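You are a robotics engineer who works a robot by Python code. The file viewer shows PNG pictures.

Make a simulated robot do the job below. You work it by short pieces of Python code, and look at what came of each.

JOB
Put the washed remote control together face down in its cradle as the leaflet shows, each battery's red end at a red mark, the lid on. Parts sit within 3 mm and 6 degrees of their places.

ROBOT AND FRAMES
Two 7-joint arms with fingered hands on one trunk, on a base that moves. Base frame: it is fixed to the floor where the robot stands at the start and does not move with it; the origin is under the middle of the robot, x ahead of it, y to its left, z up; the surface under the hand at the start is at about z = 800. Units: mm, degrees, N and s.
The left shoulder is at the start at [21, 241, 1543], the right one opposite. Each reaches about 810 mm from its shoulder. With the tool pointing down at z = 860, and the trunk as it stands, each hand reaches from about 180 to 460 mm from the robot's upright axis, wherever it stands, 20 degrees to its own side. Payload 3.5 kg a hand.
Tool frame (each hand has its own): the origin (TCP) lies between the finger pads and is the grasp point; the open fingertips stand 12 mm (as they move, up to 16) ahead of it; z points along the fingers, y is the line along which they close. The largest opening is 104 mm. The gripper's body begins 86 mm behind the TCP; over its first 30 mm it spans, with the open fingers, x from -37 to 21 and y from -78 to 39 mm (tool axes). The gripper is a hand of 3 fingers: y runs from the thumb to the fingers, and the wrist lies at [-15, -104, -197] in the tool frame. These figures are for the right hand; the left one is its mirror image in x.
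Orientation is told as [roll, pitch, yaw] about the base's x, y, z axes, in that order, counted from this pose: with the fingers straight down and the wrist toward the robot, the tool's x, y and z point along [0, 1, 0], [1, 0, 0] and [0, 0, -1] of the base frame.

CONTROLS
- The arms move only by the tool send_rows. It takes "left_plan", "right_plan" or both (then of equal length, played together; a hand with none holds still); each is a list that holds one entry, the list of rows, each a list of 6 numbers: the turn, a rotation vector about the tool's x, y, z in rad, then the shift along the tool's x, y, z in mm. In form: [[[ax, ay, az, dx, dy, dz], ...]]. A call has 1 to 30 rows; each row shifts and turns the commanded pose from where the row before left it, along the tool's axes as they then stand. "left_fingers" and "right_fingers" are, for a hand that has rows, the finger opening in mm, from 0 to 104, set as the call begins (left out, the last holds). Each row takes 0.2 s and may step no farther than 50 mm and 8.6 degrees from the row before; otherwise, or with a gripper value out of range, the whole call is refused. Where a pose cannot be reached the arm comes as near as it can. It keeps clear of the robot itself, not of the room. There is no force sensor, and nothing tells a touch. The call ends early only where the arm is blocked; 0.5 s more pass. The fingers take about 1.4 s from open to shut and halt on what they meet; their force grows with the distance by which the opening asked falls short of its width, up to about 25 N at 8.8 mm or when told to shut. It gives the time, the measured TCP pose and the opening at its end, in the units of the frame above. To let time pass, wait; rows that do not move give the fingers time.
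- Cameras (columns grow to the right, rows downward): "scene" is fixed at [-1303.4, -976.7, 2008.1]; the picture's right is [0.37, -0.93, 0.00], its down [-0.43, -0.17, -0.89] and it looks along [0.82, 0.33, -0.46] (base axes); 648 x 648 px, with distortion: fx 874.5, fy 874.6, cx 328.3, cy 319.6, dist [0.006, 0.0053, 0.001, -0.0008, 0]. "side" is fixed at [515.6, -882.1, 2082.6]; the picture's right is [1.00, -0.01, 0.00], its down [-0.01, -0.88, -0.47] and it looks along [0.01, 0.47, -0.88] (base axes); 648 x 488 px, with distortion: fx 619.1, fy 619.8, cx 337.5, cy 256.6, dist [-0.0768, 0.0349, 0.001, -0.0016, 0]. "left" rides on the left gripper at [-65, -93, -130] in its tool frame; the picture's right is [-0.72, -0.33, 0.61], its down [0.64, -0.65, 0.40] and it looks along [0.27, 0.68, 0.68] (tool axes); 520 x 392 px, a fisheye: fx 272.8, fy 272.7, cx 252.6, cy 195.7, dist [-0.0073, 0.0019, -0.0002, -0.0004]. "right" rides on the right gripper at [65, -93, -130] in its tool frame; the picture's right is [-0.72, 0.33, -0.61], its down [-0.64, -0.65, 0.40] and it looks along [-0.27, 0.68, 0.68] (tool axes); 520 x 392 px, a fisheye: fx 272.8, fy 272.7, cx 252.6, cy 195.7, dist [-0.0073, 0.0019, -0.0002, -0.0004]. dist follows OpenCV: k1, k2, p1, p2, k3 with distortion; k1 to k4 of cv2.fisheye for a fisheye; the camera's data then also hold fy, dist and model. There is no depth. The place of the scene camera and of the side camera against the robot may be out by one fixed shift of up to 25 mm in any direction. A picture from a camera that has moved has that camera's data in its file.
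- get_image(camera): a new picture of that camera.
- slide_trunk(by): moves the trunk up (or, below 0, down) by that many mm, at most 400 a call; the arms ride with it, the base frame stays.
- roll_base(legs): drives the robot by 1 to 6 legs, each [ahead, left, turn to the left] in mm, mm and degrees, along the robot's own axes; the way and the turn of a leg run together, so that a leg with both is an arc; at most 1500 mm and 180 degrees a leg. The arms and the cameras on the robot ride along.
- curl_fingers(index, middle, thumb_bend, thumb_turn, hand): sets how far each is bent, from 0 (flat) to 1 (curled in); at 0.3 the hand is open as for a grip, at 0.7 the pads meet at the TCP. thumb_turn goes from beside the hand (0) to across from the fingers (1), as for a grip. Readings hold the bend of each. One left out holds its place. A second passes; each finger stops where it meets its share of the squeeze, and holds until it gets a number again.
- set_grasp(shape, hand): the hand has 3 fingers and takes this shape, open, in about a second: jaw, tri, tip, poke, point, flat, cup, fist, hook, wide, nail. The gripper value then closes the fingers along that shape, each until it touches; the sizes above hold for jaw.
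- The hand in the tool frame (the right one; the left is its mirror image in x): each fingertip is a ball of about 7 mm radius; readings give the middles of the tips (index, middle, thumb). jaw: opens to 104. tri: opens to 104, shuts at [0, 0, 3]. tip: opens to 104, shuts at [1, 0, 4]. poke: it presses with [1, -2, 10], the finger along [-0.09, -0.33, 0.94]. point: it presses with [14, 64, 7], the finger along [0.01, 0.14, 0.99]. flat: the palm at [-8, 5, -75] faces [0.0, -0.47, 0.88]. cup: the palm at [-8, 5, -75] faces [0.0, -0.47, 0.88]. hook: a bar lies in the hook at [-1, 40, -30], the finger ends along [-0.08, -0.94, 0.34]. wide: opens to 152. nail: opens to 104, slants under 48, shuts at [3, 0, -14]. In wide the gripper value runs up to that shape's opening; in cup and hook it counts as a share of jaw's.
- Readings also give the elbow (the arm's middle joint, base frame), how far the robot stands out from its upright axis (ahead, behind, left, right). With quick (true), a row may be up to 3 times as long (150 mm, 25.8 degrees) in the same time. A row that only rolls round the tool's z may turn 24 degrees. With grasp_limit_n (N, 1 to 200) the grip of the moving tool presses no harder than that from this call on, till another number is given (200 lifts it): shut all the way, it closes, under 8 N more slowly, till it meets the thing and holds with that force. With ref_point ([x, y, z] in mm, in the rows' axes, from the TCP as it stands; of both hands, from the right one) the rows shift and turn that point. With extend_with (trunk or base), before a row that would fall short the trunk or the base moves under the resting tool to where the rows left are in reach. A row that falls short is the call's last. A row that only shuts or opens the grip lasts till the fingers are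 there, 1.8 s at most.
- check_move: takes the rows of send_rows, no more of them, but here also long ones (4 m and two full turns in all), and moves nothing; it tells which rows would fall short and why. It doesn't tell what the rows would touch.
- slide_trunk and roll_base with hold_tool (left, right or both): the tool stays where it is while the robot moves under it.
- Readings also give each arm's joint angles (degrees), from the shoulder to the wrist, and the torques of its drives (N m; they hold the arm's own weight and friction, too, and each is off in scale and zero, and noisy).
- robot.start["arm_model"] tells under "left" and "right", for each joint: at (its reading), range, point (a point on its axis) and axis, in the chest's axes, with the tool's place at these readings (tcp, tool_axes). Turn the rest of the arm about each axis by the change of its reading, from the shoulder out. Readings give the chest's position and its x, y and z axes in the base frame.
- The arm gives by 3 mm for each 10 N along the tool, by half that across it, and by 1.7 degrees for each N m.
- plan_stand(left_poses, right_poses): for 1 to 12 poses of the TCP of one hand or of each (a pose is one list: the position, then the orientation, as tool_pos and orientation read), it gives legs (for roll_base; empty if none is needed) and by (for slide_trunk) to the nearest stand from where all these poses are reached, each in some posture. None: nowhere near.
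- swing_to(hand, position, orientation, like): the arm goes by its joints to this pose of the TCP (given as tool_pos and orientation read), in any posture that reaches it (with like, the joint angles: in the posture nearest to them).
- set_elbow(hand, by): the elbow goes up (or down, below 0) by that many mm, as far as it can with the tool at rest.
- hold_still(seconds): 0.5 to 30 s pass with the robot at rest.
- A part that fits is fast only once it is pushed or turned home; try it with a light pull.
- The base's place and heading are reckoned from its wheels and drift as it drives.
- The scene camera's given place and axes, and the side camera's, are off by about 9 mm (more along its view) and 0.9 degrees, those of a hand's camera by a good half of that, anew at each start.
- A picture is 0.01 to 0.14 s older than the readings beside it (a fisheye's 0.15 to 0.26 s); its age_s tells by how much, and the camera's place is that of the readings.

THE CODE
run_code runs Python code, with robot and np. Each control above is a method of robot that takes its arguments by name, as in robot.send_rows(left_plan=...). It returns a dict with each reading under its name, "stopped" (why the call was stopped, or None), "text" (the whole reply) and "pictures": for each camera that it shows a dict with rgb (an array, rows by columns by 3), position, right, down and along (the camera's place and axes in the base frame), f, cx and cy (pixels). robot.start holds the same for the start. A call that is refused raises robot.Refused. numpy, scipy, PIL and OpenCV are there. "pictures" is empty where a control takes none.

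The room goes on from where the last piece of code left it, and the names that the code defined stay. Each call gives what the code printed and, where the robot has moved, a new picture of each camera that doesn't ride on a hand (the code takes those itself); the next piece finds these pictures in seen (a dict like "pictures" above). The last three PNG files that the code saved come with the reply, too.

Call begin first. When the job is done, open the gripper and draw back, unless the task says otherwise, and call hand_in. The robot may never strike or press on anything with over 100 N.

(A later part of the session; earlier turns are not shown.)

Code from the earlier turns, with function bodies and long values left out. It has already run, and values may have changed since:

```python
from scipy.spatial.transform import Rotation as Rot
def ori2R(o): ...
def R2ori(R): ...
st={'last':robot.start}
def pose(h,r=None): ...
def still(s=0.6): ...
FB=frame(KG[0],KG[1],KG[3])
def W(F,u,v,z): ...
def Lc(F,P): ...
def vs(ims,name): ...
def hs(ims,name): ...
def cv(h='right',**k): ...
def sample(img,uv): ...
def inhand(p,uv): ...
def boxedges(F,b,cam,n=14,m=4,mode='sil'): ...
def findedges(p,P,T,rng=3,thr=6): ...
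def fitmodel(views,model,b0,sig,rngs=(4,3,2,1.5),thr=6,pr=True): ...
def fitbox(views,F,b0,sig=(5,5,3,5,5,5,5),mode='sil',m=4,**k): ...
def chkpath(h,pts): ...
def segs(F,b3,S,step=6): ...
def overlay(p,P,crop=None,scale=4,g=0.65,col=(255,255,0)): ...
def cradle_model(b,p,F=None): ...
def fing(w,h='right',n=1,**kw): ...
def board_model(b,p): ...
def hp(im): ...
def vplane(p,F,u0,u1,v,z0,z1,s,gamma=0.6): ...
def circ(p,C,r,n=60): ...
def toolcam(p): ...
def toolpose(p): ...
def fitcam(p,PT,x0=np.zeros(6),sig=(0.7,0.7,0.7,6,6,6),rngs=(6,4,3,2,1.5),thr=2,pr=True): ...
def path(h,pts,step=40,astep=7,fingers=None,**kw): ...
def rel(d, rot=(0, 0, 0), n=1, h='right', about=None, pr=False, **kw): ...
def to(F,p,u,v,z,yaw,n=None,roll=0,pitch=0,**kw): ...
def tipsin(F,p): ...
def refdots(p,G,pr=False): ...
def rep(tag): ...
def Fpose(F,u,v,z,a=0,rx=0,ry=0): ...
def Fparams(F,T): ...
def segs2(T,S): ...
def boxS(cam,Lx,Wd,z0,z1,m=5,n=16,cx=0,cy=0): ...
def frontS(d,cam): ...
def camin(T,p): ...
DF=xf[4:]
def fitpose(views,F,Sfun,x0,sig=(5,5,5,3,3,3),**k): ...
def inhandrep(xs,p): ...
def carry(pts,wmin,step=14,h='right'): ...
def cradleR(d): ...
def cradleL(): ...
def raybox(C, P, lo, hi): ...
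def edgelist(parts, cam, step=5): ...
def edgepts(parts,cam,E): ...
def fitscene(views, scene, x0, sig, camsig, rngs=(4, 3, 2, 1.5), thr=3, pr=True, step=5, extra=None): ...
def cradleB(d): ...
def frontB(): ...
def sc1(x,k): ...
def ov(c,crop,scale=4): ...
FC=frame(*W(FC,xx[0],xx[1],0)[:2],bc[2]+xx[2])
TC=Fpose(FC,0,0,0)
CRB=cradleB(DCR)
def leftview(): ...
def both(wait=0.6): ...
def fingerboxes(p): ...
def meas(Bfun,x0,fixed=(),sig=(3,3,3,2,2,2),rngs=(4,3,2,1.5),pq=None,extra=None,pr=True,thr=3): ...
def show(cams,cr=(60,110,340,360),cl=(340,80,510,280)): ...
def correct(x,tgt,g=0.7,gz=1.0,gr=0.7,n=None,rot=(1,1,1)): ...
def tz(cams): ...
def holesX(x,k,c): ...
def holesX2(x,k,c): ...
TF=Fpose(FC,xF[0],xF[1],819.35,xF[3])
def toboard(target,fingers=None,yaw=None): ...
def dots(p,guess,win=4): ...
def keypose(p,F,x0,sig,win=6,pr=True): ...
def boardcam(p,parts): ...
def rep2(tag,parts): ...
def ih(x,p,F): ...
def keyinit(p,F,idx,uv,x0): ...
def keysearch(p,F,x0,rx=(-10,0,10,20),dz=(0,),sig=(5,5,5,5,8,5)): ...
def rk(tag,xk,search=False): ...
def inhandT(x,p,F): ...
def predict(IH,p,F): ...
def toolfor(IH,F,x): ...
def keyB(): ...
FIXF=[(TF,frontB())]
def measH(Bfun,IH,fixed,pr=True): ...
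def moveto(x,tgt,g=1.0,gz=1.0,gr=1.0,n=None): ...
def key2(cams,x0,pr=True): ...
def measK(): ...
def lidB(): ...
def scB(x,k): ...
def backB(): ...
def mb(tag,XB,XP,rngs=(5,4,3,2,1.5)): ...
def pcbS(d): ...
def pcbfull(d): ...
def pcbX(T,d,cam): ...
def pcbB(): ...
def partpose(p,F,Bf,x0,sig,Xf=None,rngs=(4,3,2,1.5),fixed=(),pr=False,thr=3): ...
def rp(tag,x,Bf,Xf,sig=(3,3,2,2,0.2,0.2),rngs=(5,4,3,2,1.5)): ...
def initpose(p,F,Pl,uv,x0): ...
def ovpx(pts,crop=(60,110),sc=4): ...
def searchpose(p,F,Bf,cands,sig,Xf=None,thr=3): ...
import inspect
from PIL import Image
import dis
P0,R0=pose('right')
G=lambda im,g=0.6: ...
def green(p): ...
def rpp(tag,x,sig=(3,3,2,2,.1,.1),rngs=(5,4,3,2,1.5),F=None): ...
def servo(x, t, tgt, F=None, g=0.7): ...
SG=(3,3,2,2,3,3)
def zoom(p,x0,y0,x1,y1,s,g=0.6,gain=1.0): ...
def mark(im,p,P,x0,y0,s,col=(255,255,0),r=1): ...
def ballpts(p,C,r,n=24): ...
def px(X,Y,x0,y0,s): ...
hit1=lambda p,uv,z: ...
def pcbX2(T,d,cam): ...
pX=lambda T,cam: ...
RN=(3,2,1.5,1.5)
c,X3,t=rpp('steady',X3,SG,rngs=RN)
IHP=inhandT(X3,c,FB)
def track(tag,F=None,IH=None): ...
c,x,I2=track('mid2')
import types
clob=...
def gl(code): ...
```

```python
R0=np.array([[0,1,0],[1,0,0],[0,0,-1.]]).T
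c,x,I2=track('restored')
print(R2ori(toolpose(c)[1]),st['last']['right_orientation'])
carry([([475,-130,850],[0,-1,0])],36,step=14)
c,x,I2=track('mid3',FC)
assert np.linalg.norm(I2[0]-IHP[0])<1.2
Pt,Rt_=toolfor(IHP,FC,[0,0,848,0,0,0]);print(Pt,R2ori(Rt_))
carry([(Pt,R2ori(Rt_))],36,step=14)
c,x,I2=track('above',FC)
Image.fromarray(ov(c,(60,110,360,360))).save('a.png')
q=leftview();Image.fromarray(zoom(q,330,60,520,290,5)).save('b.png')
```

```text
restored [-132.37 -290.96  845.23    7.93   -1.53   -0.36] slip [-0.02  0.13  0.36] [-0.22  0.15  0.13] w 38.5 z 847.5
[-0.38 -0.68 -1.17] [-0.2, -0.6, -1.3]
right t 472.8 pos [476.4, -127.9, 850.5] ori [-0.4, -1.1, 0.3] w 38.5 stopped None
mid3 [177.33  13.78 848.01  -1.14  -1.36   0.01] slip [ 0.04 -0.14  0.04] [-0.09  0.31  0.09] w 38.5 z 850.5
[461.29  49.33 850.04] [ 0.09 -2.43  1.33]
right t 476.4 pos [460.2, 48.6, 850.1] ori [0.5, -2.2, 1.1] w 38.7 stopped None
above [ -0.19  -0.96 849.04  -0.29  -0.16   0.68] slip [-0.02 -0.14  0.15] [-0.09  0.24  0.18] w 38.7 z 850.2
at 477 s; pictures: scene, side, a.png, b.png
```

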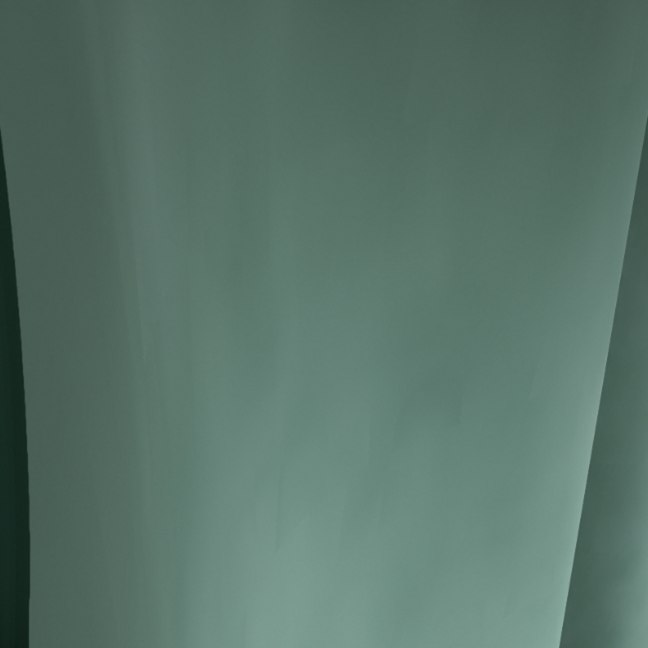

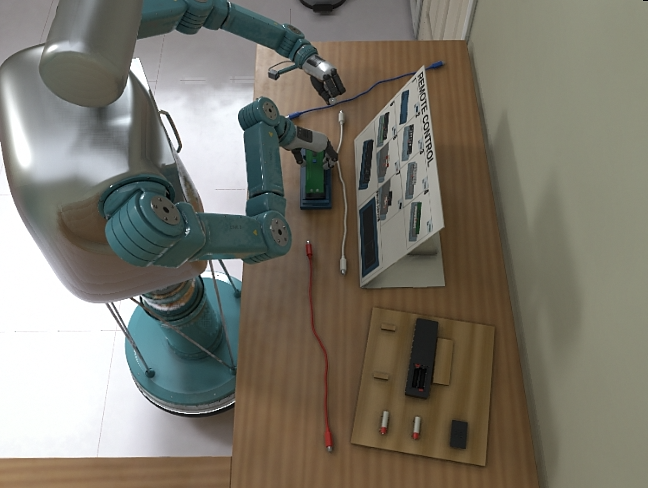

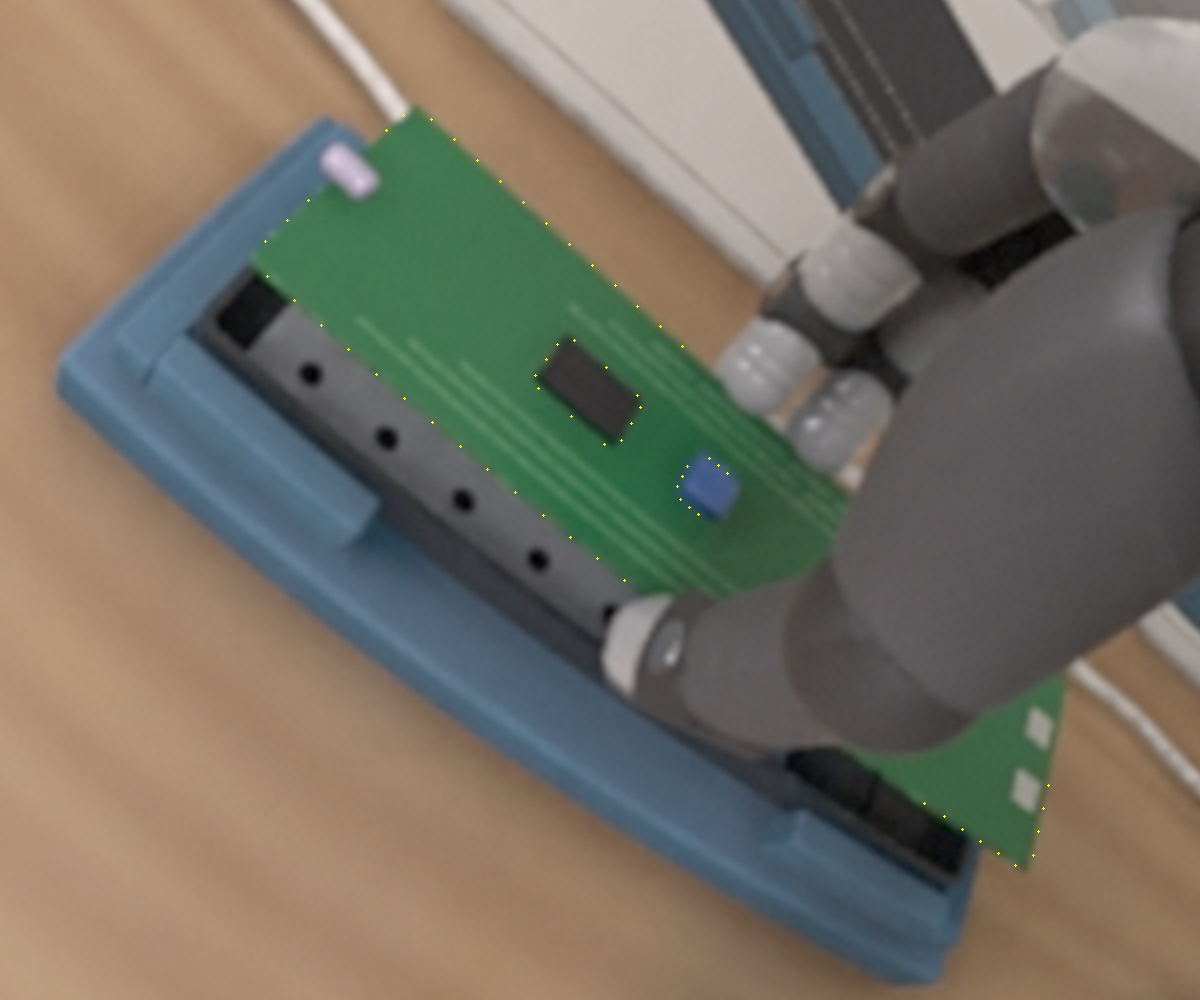

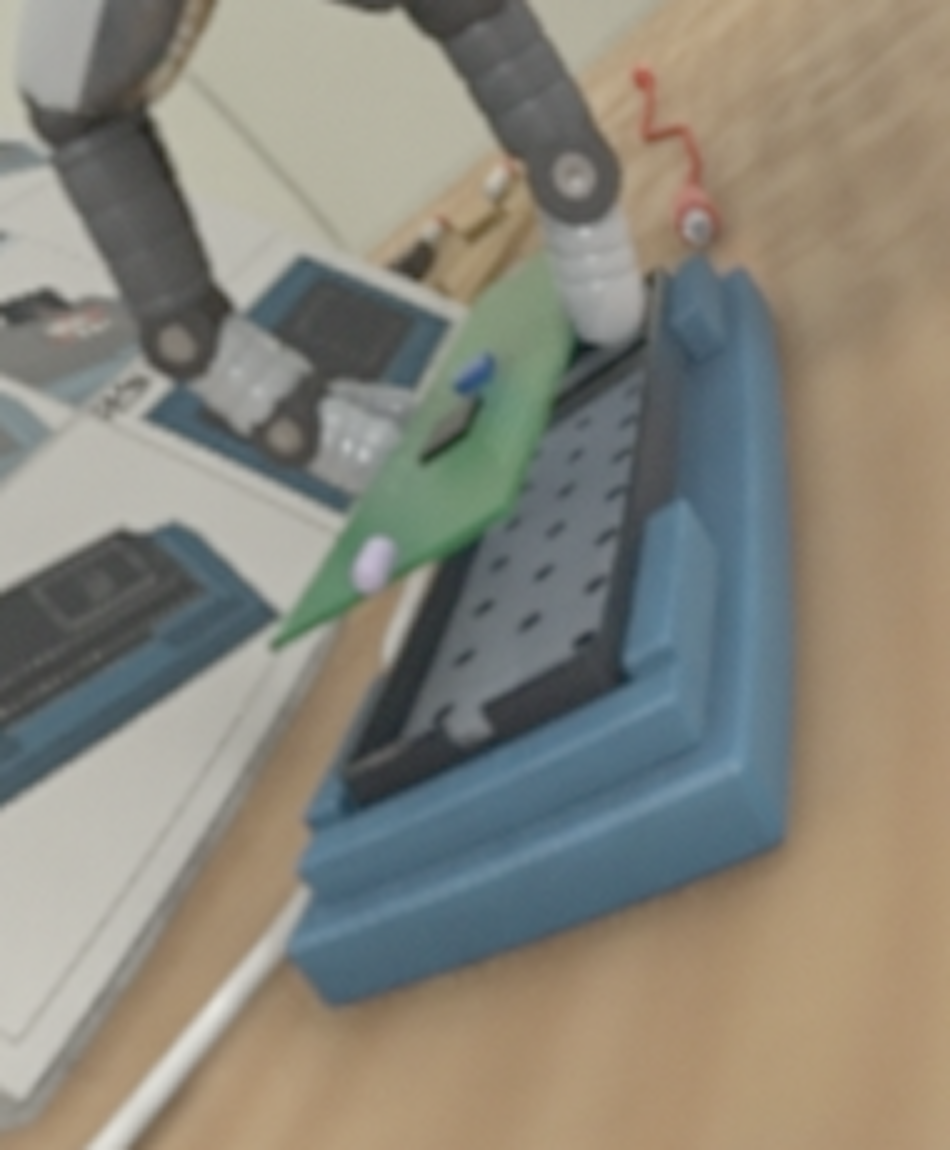

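```python
print(CRB, TF, DF)
p,q=both()
x0=predict(IHP,p,FC)
x,cams=meas(pcbB(),x0,fixed=FIXF,pq=(p,q),rngs=(4,3,2,1.5))
print([c_['dx'] for c_ in cams]);print('rigid',predict(IHP,cams[0],FC))
show(cams,(60,110,340,360),(340,80,510,280))
def pB(L_,W_,th_): return [((-L_/2,-W_/2,-th_),(L_/2,W_/2,0),0.02,1)]+pcbB()[1:]
fb=fingerboxes(p)
xx,cams2=fitscene([p,q],lambda x,k:[(TC,CRB),(Fpose(FC,*x[:6]),pB(*x[6:9])),*FIXF,fb],np.r_[x,163.6,42.5,1.0],(3,3,3,2,2,2,2,1,.5),[(0.08,0.7),(0.15,0.7)],rngs=(3,2,1.5))
```

```text
[((np.float64(-98.76143164043083), np.float64(-37.382433757886666), np.float64(801.5180083063455)), (np.float64(98.76143164043083), np.float64(37.382433757886666), np.float64(815.5075289161574)), np.float64(1.627746628087081), 1), ((np.float64(85.74305204018808), np.float64(-31.651533197161516), np.float64(812.5075289161574)), (np.float64(92.87356791840338), np.float64(31.651533197161516), np.float64(824.0607930265616)), np.float64(0.833271010134299), 1), ((np.float64(73.5), np.float64(-24.521017318946218), np.float64(812.5075289161574)), (np.float64(85.74305204018808), np.float64(24.521017318946218), np.float64(819.0)), 0.3, 1), ((np.float64(44.883788401200476), np.float64(24.521017318946218), np.float64(812.5075289161574)), (np.float64(85.74305204018808), np.float64(31.651533197161516), np.float64(826.3649989865119)), np.float64(0.833271010134299), 1), ((np.float64(44.883788401200476), np.float64(-31.651533197161516), np.float64(812.5075289161574)), (np.float64(85.74305204018808), np.float64(-24.521017318946218), np.float64(826.3649989865119)), np.float64(0.833271010134299), 1), ((np.float64(-92.87356791840338), np.float64(-31.651533197161516), np.float64(812.5075289161574)), (np.float64(-85.74305204018808), np.float64(31.651533197161516), np.float64(824.0607930265616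)), np.float64(0.833271010134299), 1), ((np.float64(-85.74305204018808), np.float64(-24.521017318946218), np.float64(812.5075289161574)), (np.float64(-73.5), np.float64(24.521017318946218), np.float64(819.0)), 0.3, 1), ((np.float64(-85.74305204018808), np.float64(24.521017318946218), np.float64(812.5075289161574)), (np.float64(-44.883788401200476), np.float64(31.651533197161516), np.float64(826.3649989865119)), np.float64(0.833271010134299), 1), ((np.float64(-85.74305204018808), np.float64(-31.651533197161516), np.float64(812.5075289161574)), (np.float64(-44.883788401200476), np.float64(-24.521017318946218), np.float64(826.3649989865119)), np.float64(0.833271010134299), 1)] (array([462.17,  48.1 , 819.35]), array([[ 0.,  1.,  0.],
       [-1.,  0.,  0.],
       [ 0.,  0.,  1.]])) [168.71  47.63   9.28 -18.04  10.39   9.42   1.93]
fit [  0.47  -1.63 849.14  -0.23   0.04   0.72] sd [0.13 0.16 0.16 0.12 0.2  0.12] n 279 med 0.15
[array([-0.01, -0.01,  0.11,  0.81, -0.25, -0.46]), array([-0.03,  0.06,  0.26,  0.22,  0.01,  0.62])]
rigid [  0.28  -1.   848.88  -0.24  -0.03   0.18]
fit [ -0.6   -2.13 849.99  -0.35  -1.     0.54 161.08  42.58   1.24] sd [0.33 0.22 0.3  0.15 0.47 0.17 0.69 0.32 0.3 ] n 278 med 0.14
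at 478 s; pictures: scene, side, a.png, b.png
```

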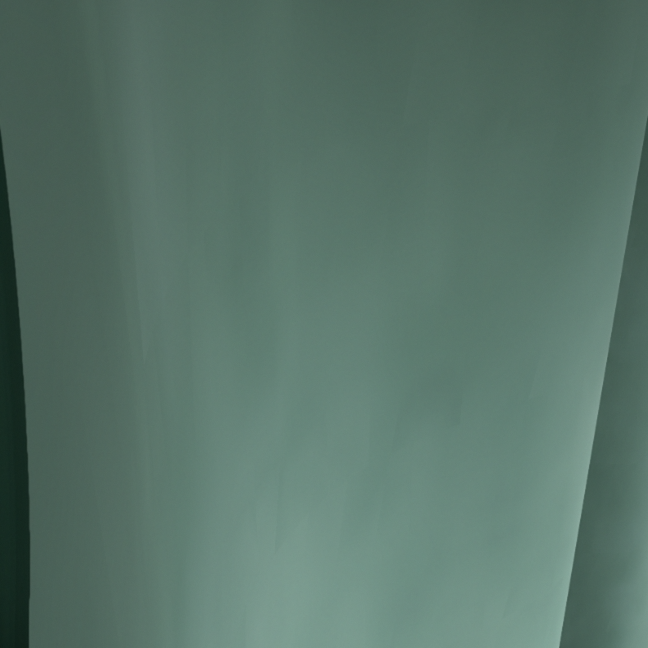

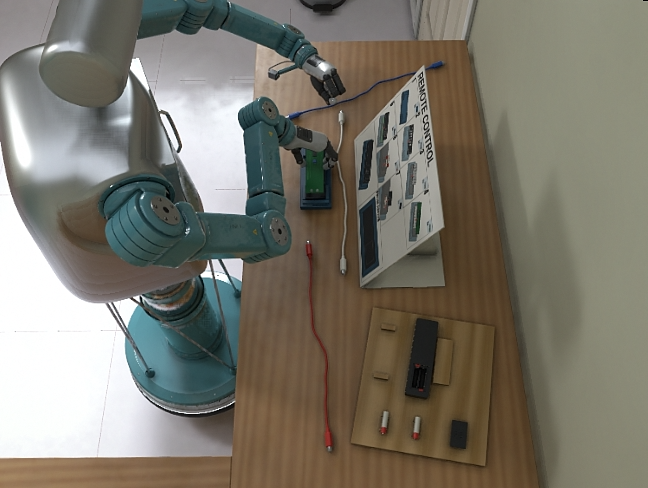

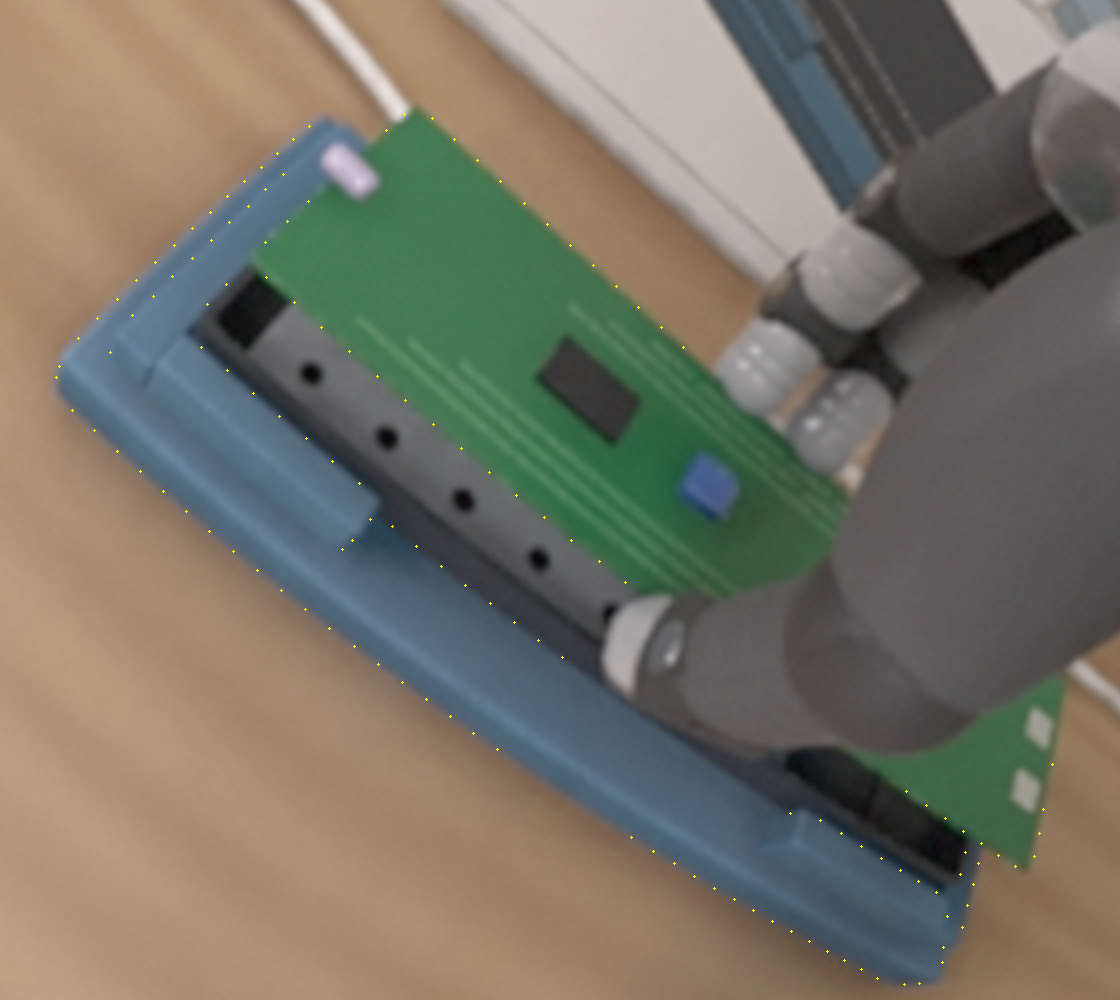

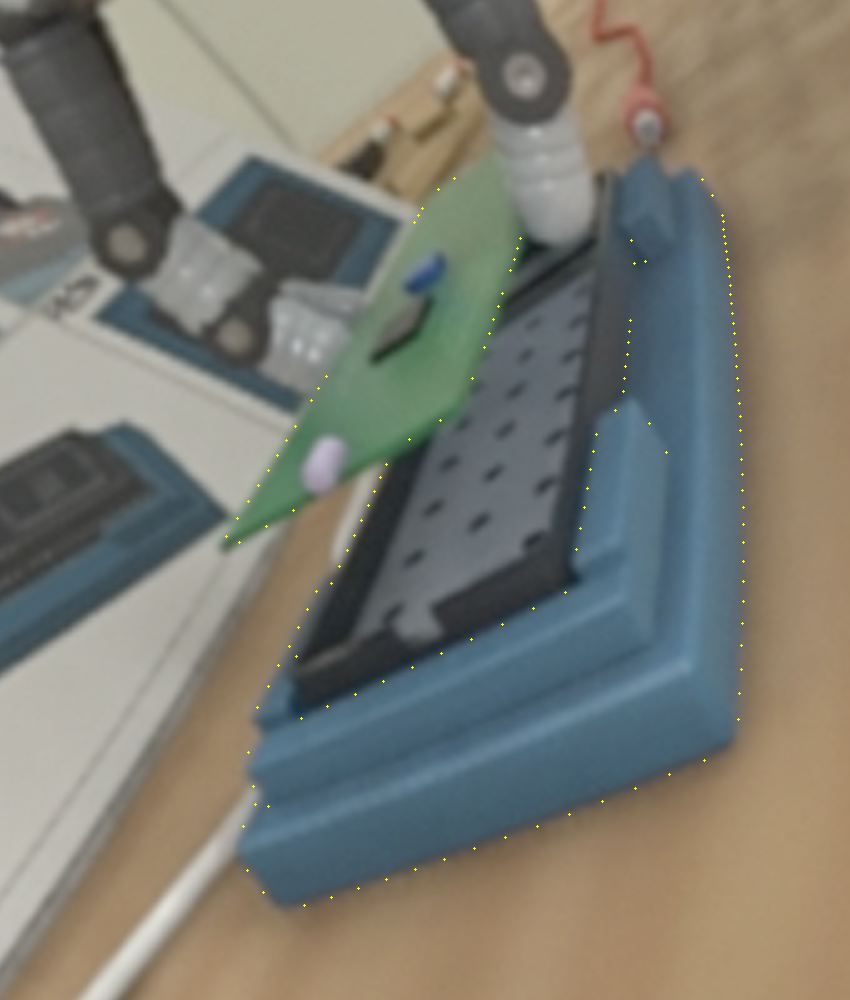

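```python
xa=(x+predict(IHP,cams[0],FC))/2
IHP2=inhandT(xa,cams[0],FC)
FX=FIXF
moveto(xa,[0.2,0.2,844.5,0,0,-8.5],n=6)
xr,cams=measH(pcbB(),IHP2,FX)
def ends(x,Lh=81.8):
    T=Fpose(FC,*x);return Lc(FC,T[0]+np.array([[-Lh,0,0],[Lh,0,0]])@T[1].T)
print(ends(xr),tipsin(FC,cams[0]))
show(cams,(60,110,340,360),(340,80,510,280))
```

```text
rigid [  0.91  -0.12 846.02   0.24  -0.13  -8.43] | edges [  0.64  -0.48 846.08   0.28  -0.36  -8.17] w 38.7
[[-80.01  -0.46 834.04]
 [ 81.82   0.22 858.01]] [[ -6.26  27.8  844.18]
 [  9.75  27.24 846.06]
 [ -0.09 -27.15 843.68]]
at 480 s; pictures: scene, side, a.png, b.png
```

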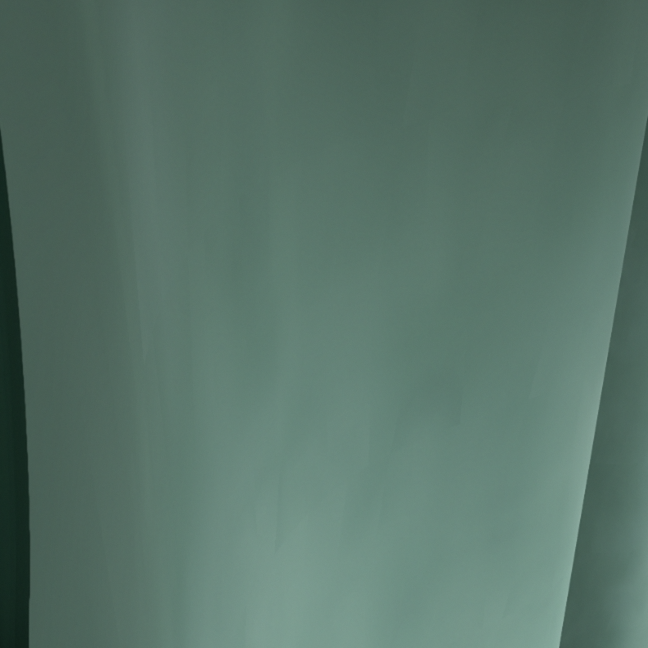

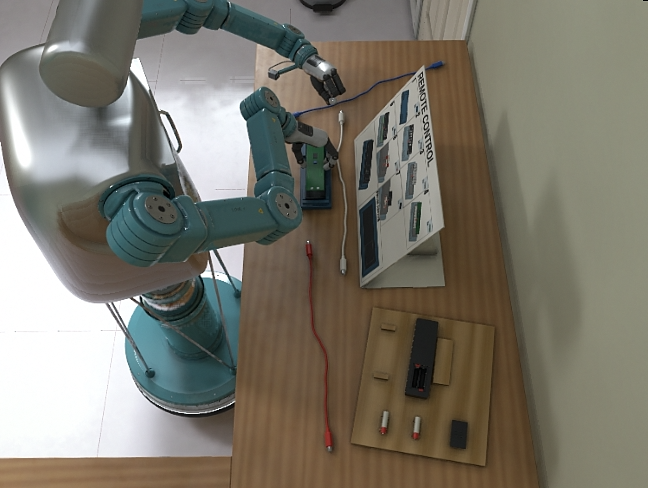

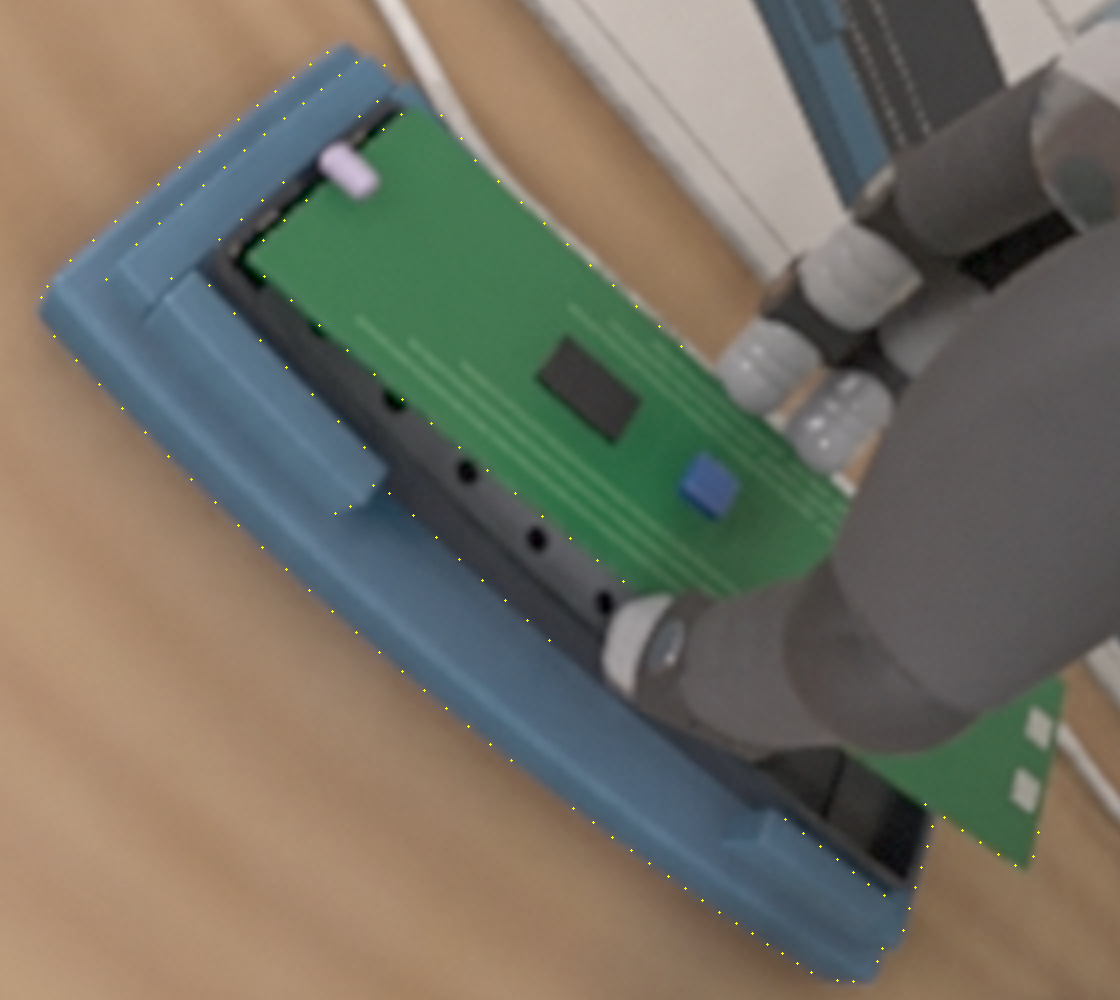

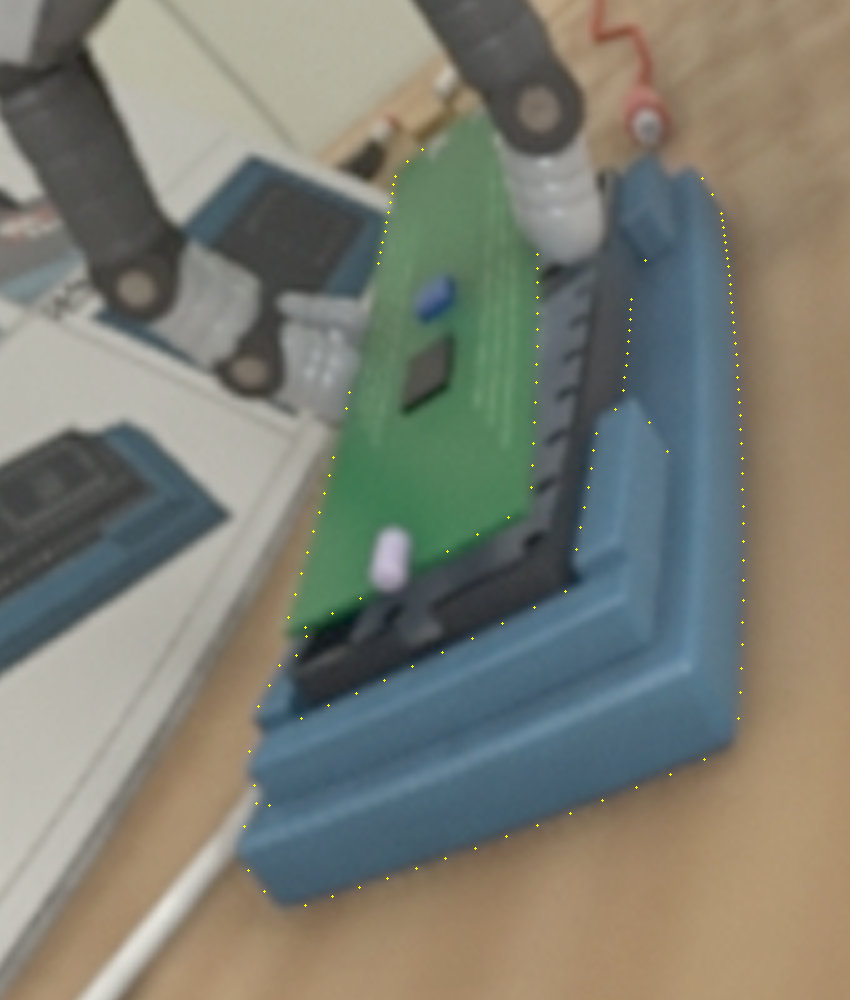

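```python
def mp(show_=True):
    p,q=both();x0=predict(IHP2,p,FC)
    x,cams=meas(pcbB(),x0,fixed=FX,pq=(p,q),rngs=(3,2,1.5),pr=False)
    xr=predict(IHP2,cams[0],FC);xm=(x+xr)/2
    print('rigid',xr,'edges',x,'w',st['last']['right_width'],'tq',st['last']['right_joint torques'][:2],'\n ends',ends(xm).ravel(),'tips z',tipsin(FC,cams[0])[:,2])
    if show_:
        Image.fromarray(np.hstack([zoom(cams[0],100,120,190,200,8),zoom(cams[1],385,160,465,240,8)])).save('a.png')
    return xm,cams
xm=(xr+np.array([0.64,-0.48,846.08,0.28,-0.36,-8.17]))/2
correct(xm,[0.4,0.2,842.3,0,0,-8.5],g=0.8,gz=0.85,gr=0.7,n=2)
xm,cams=mp()
```

```text
rigid [  0.33   0.82 841.86   0.23  -0.11  -8.41] edges [ -0.02   1.03 841.4   -0.1    0.41  -8.52] w 38.7 tq [8.42, -7.06] 
 ends [-80.75   0.84 829.59  81.06   1.02 853.67] tips z [840.03 841.9  839.52]
at 481 s; pictures: scene, side, a.png
```

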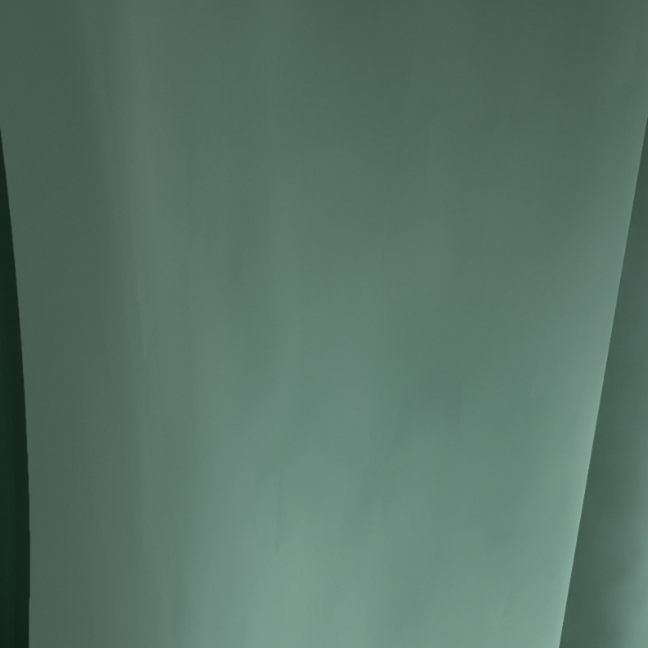

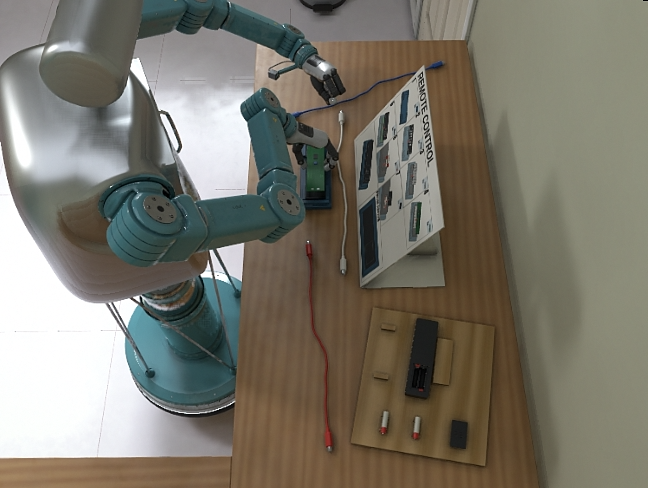

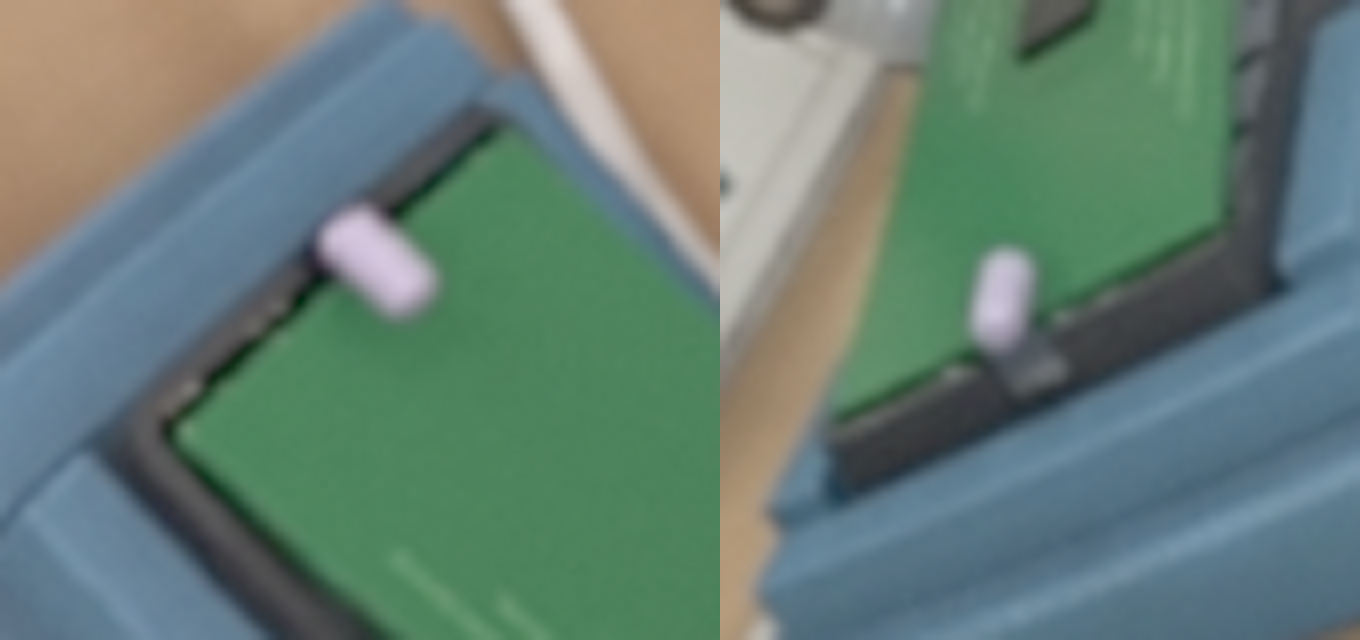

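```python
correct(xm,[0.4,0.2,xm[2],0,0,-8.5],g=0.8,gz=1,gr=0.5,n=1)
xm,cams=mp()
if abs(ends(xm)[0,1]-0.2)<0.45:
    correct(xm,[0.2,0.2,xm[2]-2,0,0,-8.5],g=0.4,gz=1,gr=0.4,n=2)
    xm,cams=mp()
```

```text
rigid [  0.71  -0.17 841.13   0.23  -0.09  -8.36] edges [ -0.7   -0.59 841.18  -0.3    0.19  -8.51] w 38.7 tq [8.44, -7.41] 
 ends [-80.91  -0.33 829.15  80.92  -0.43 853.16] tips z [839.31 841.17 838.77]
at 482 s; pictures: scene, side, a.png
```

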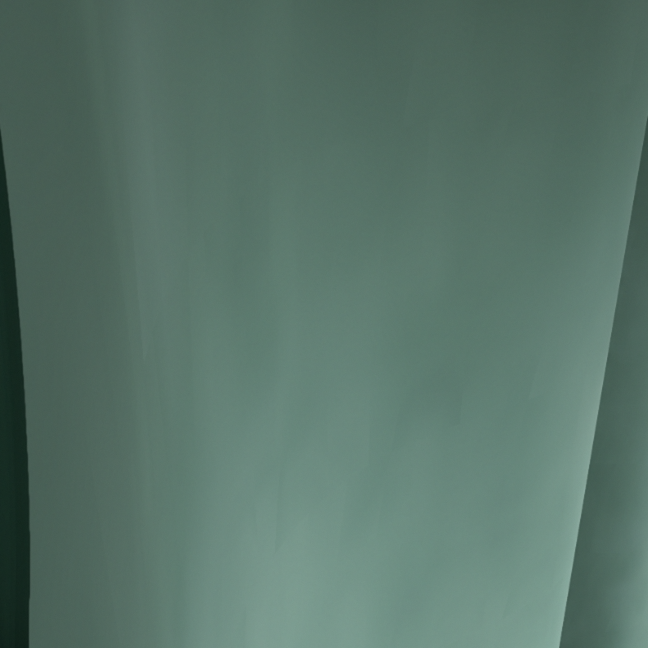

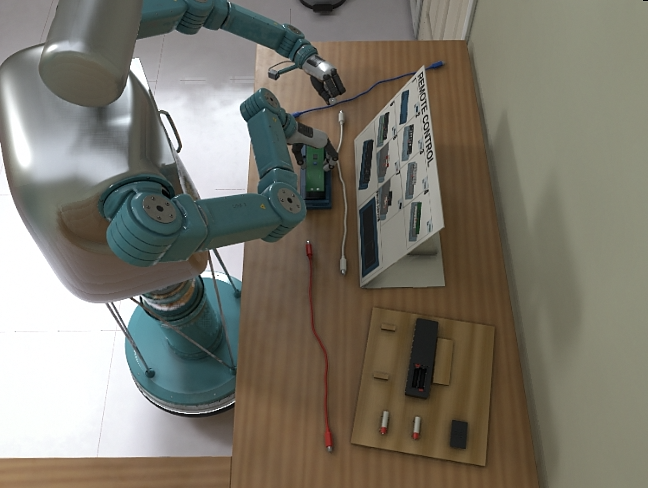

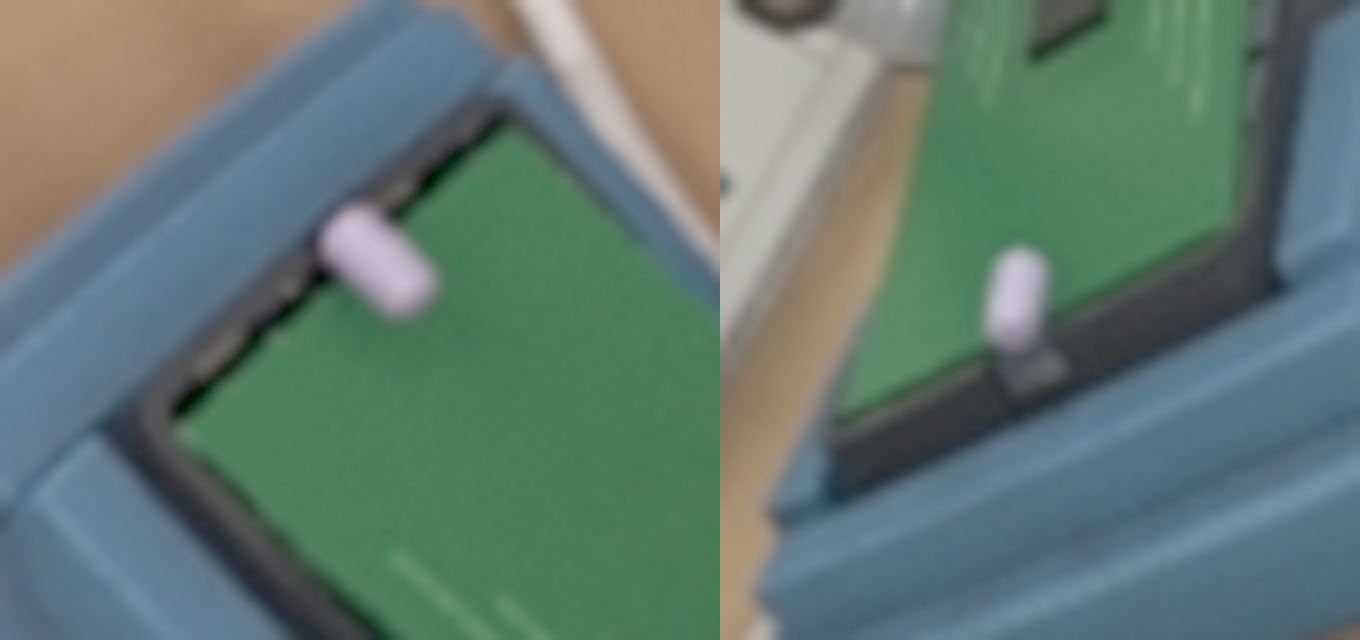

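```python
rel([0.1,0,-1.8],n=2)
xm,cams=mp()
c,x,I2=track('in',FC)
```

```text
rigid [  0.66  -0.22 839.96   0.23  -0.11  -8.37] edges [ -0.97  -0.54 839.98  -0.44   0.49  -8.82] w 38.7 tq [8.3, -6.49] 
 ends [-81.04  -0.23 827.74  80.72  -0.53 852.2 ] tips z [838.14 840.   837.61]
in [  0.04  -0.95 839.75   0.3    0.24  -8.09] slip [ 0.23 -0.68 -0.52] [-0.43  0.53 -0.03] w 38.7 z 841.9
at 484 s; pictures: scene, side, a.png
```

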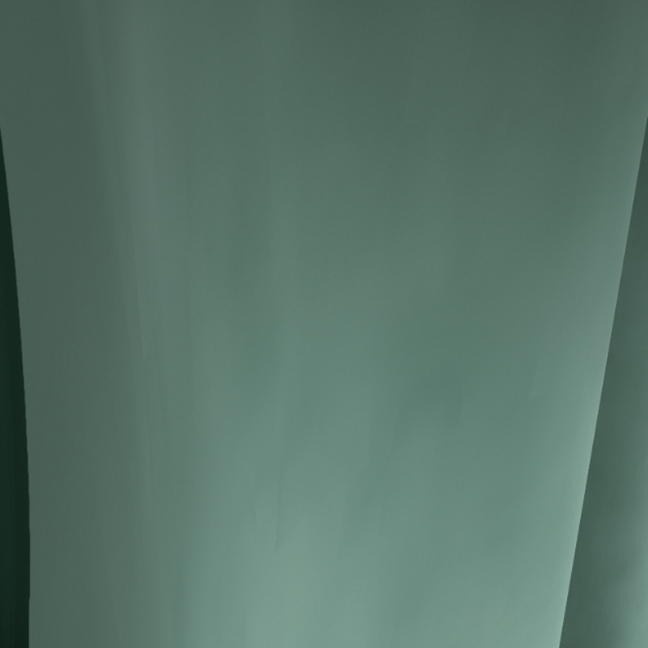

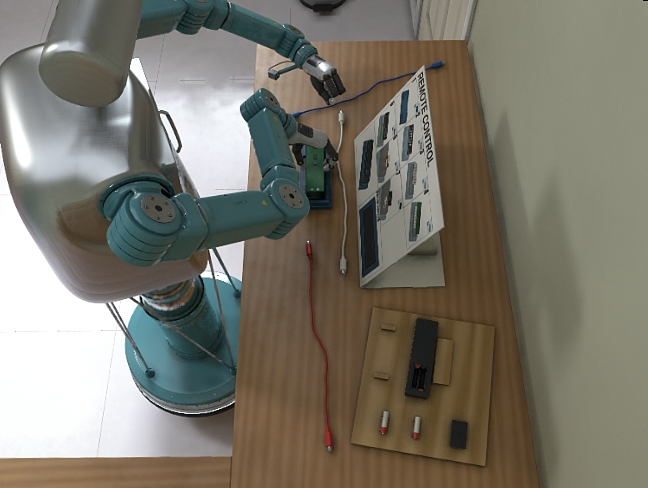

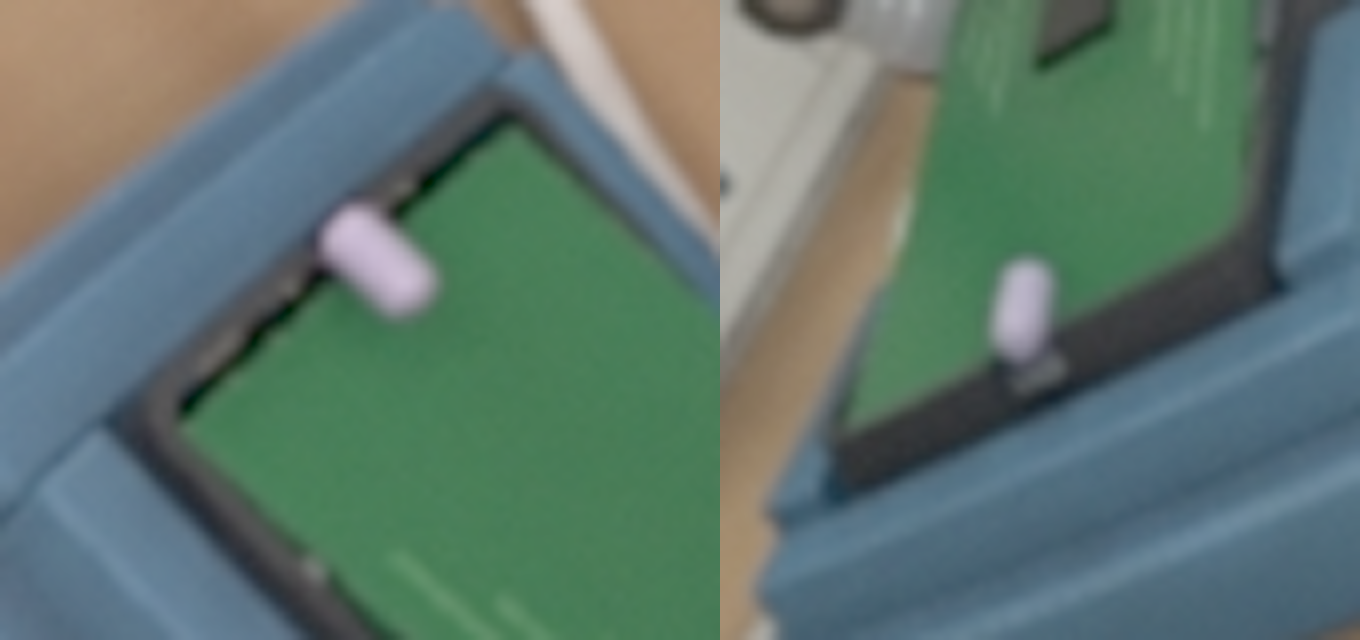

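```python
T=Fpose(FC,*xm)
rel(FC[1]*-0.6+FC[2]*0.2+np.array([0,0,-0.9]),FC[2]*-1.4,n=3,about=T[0])
xm,cams=mp()
show(cams,(60,110,340,360),(340,80,510,280))
Image.fromarray(np.hstack([zoom(cams[0],100,120,190,200,8),zoom(cams[1],385,160,465,240,8)])).save('c.png')
```

```text
rigid [  0.39   0.54 838.97   0.23  -0.05  -9.92] edges [ -2.22  -0.53 839.71  -0.25  -0.36 -10.01] w 38.5 tq [8.61, -6.29] 
 ends [-81.48   0.02 825.19  79.65  -0.01 853.5 ] tips z [836.99 839.28 836.57]
at 486 s; pictures: scene, side, a.png, b.png, c.png
```

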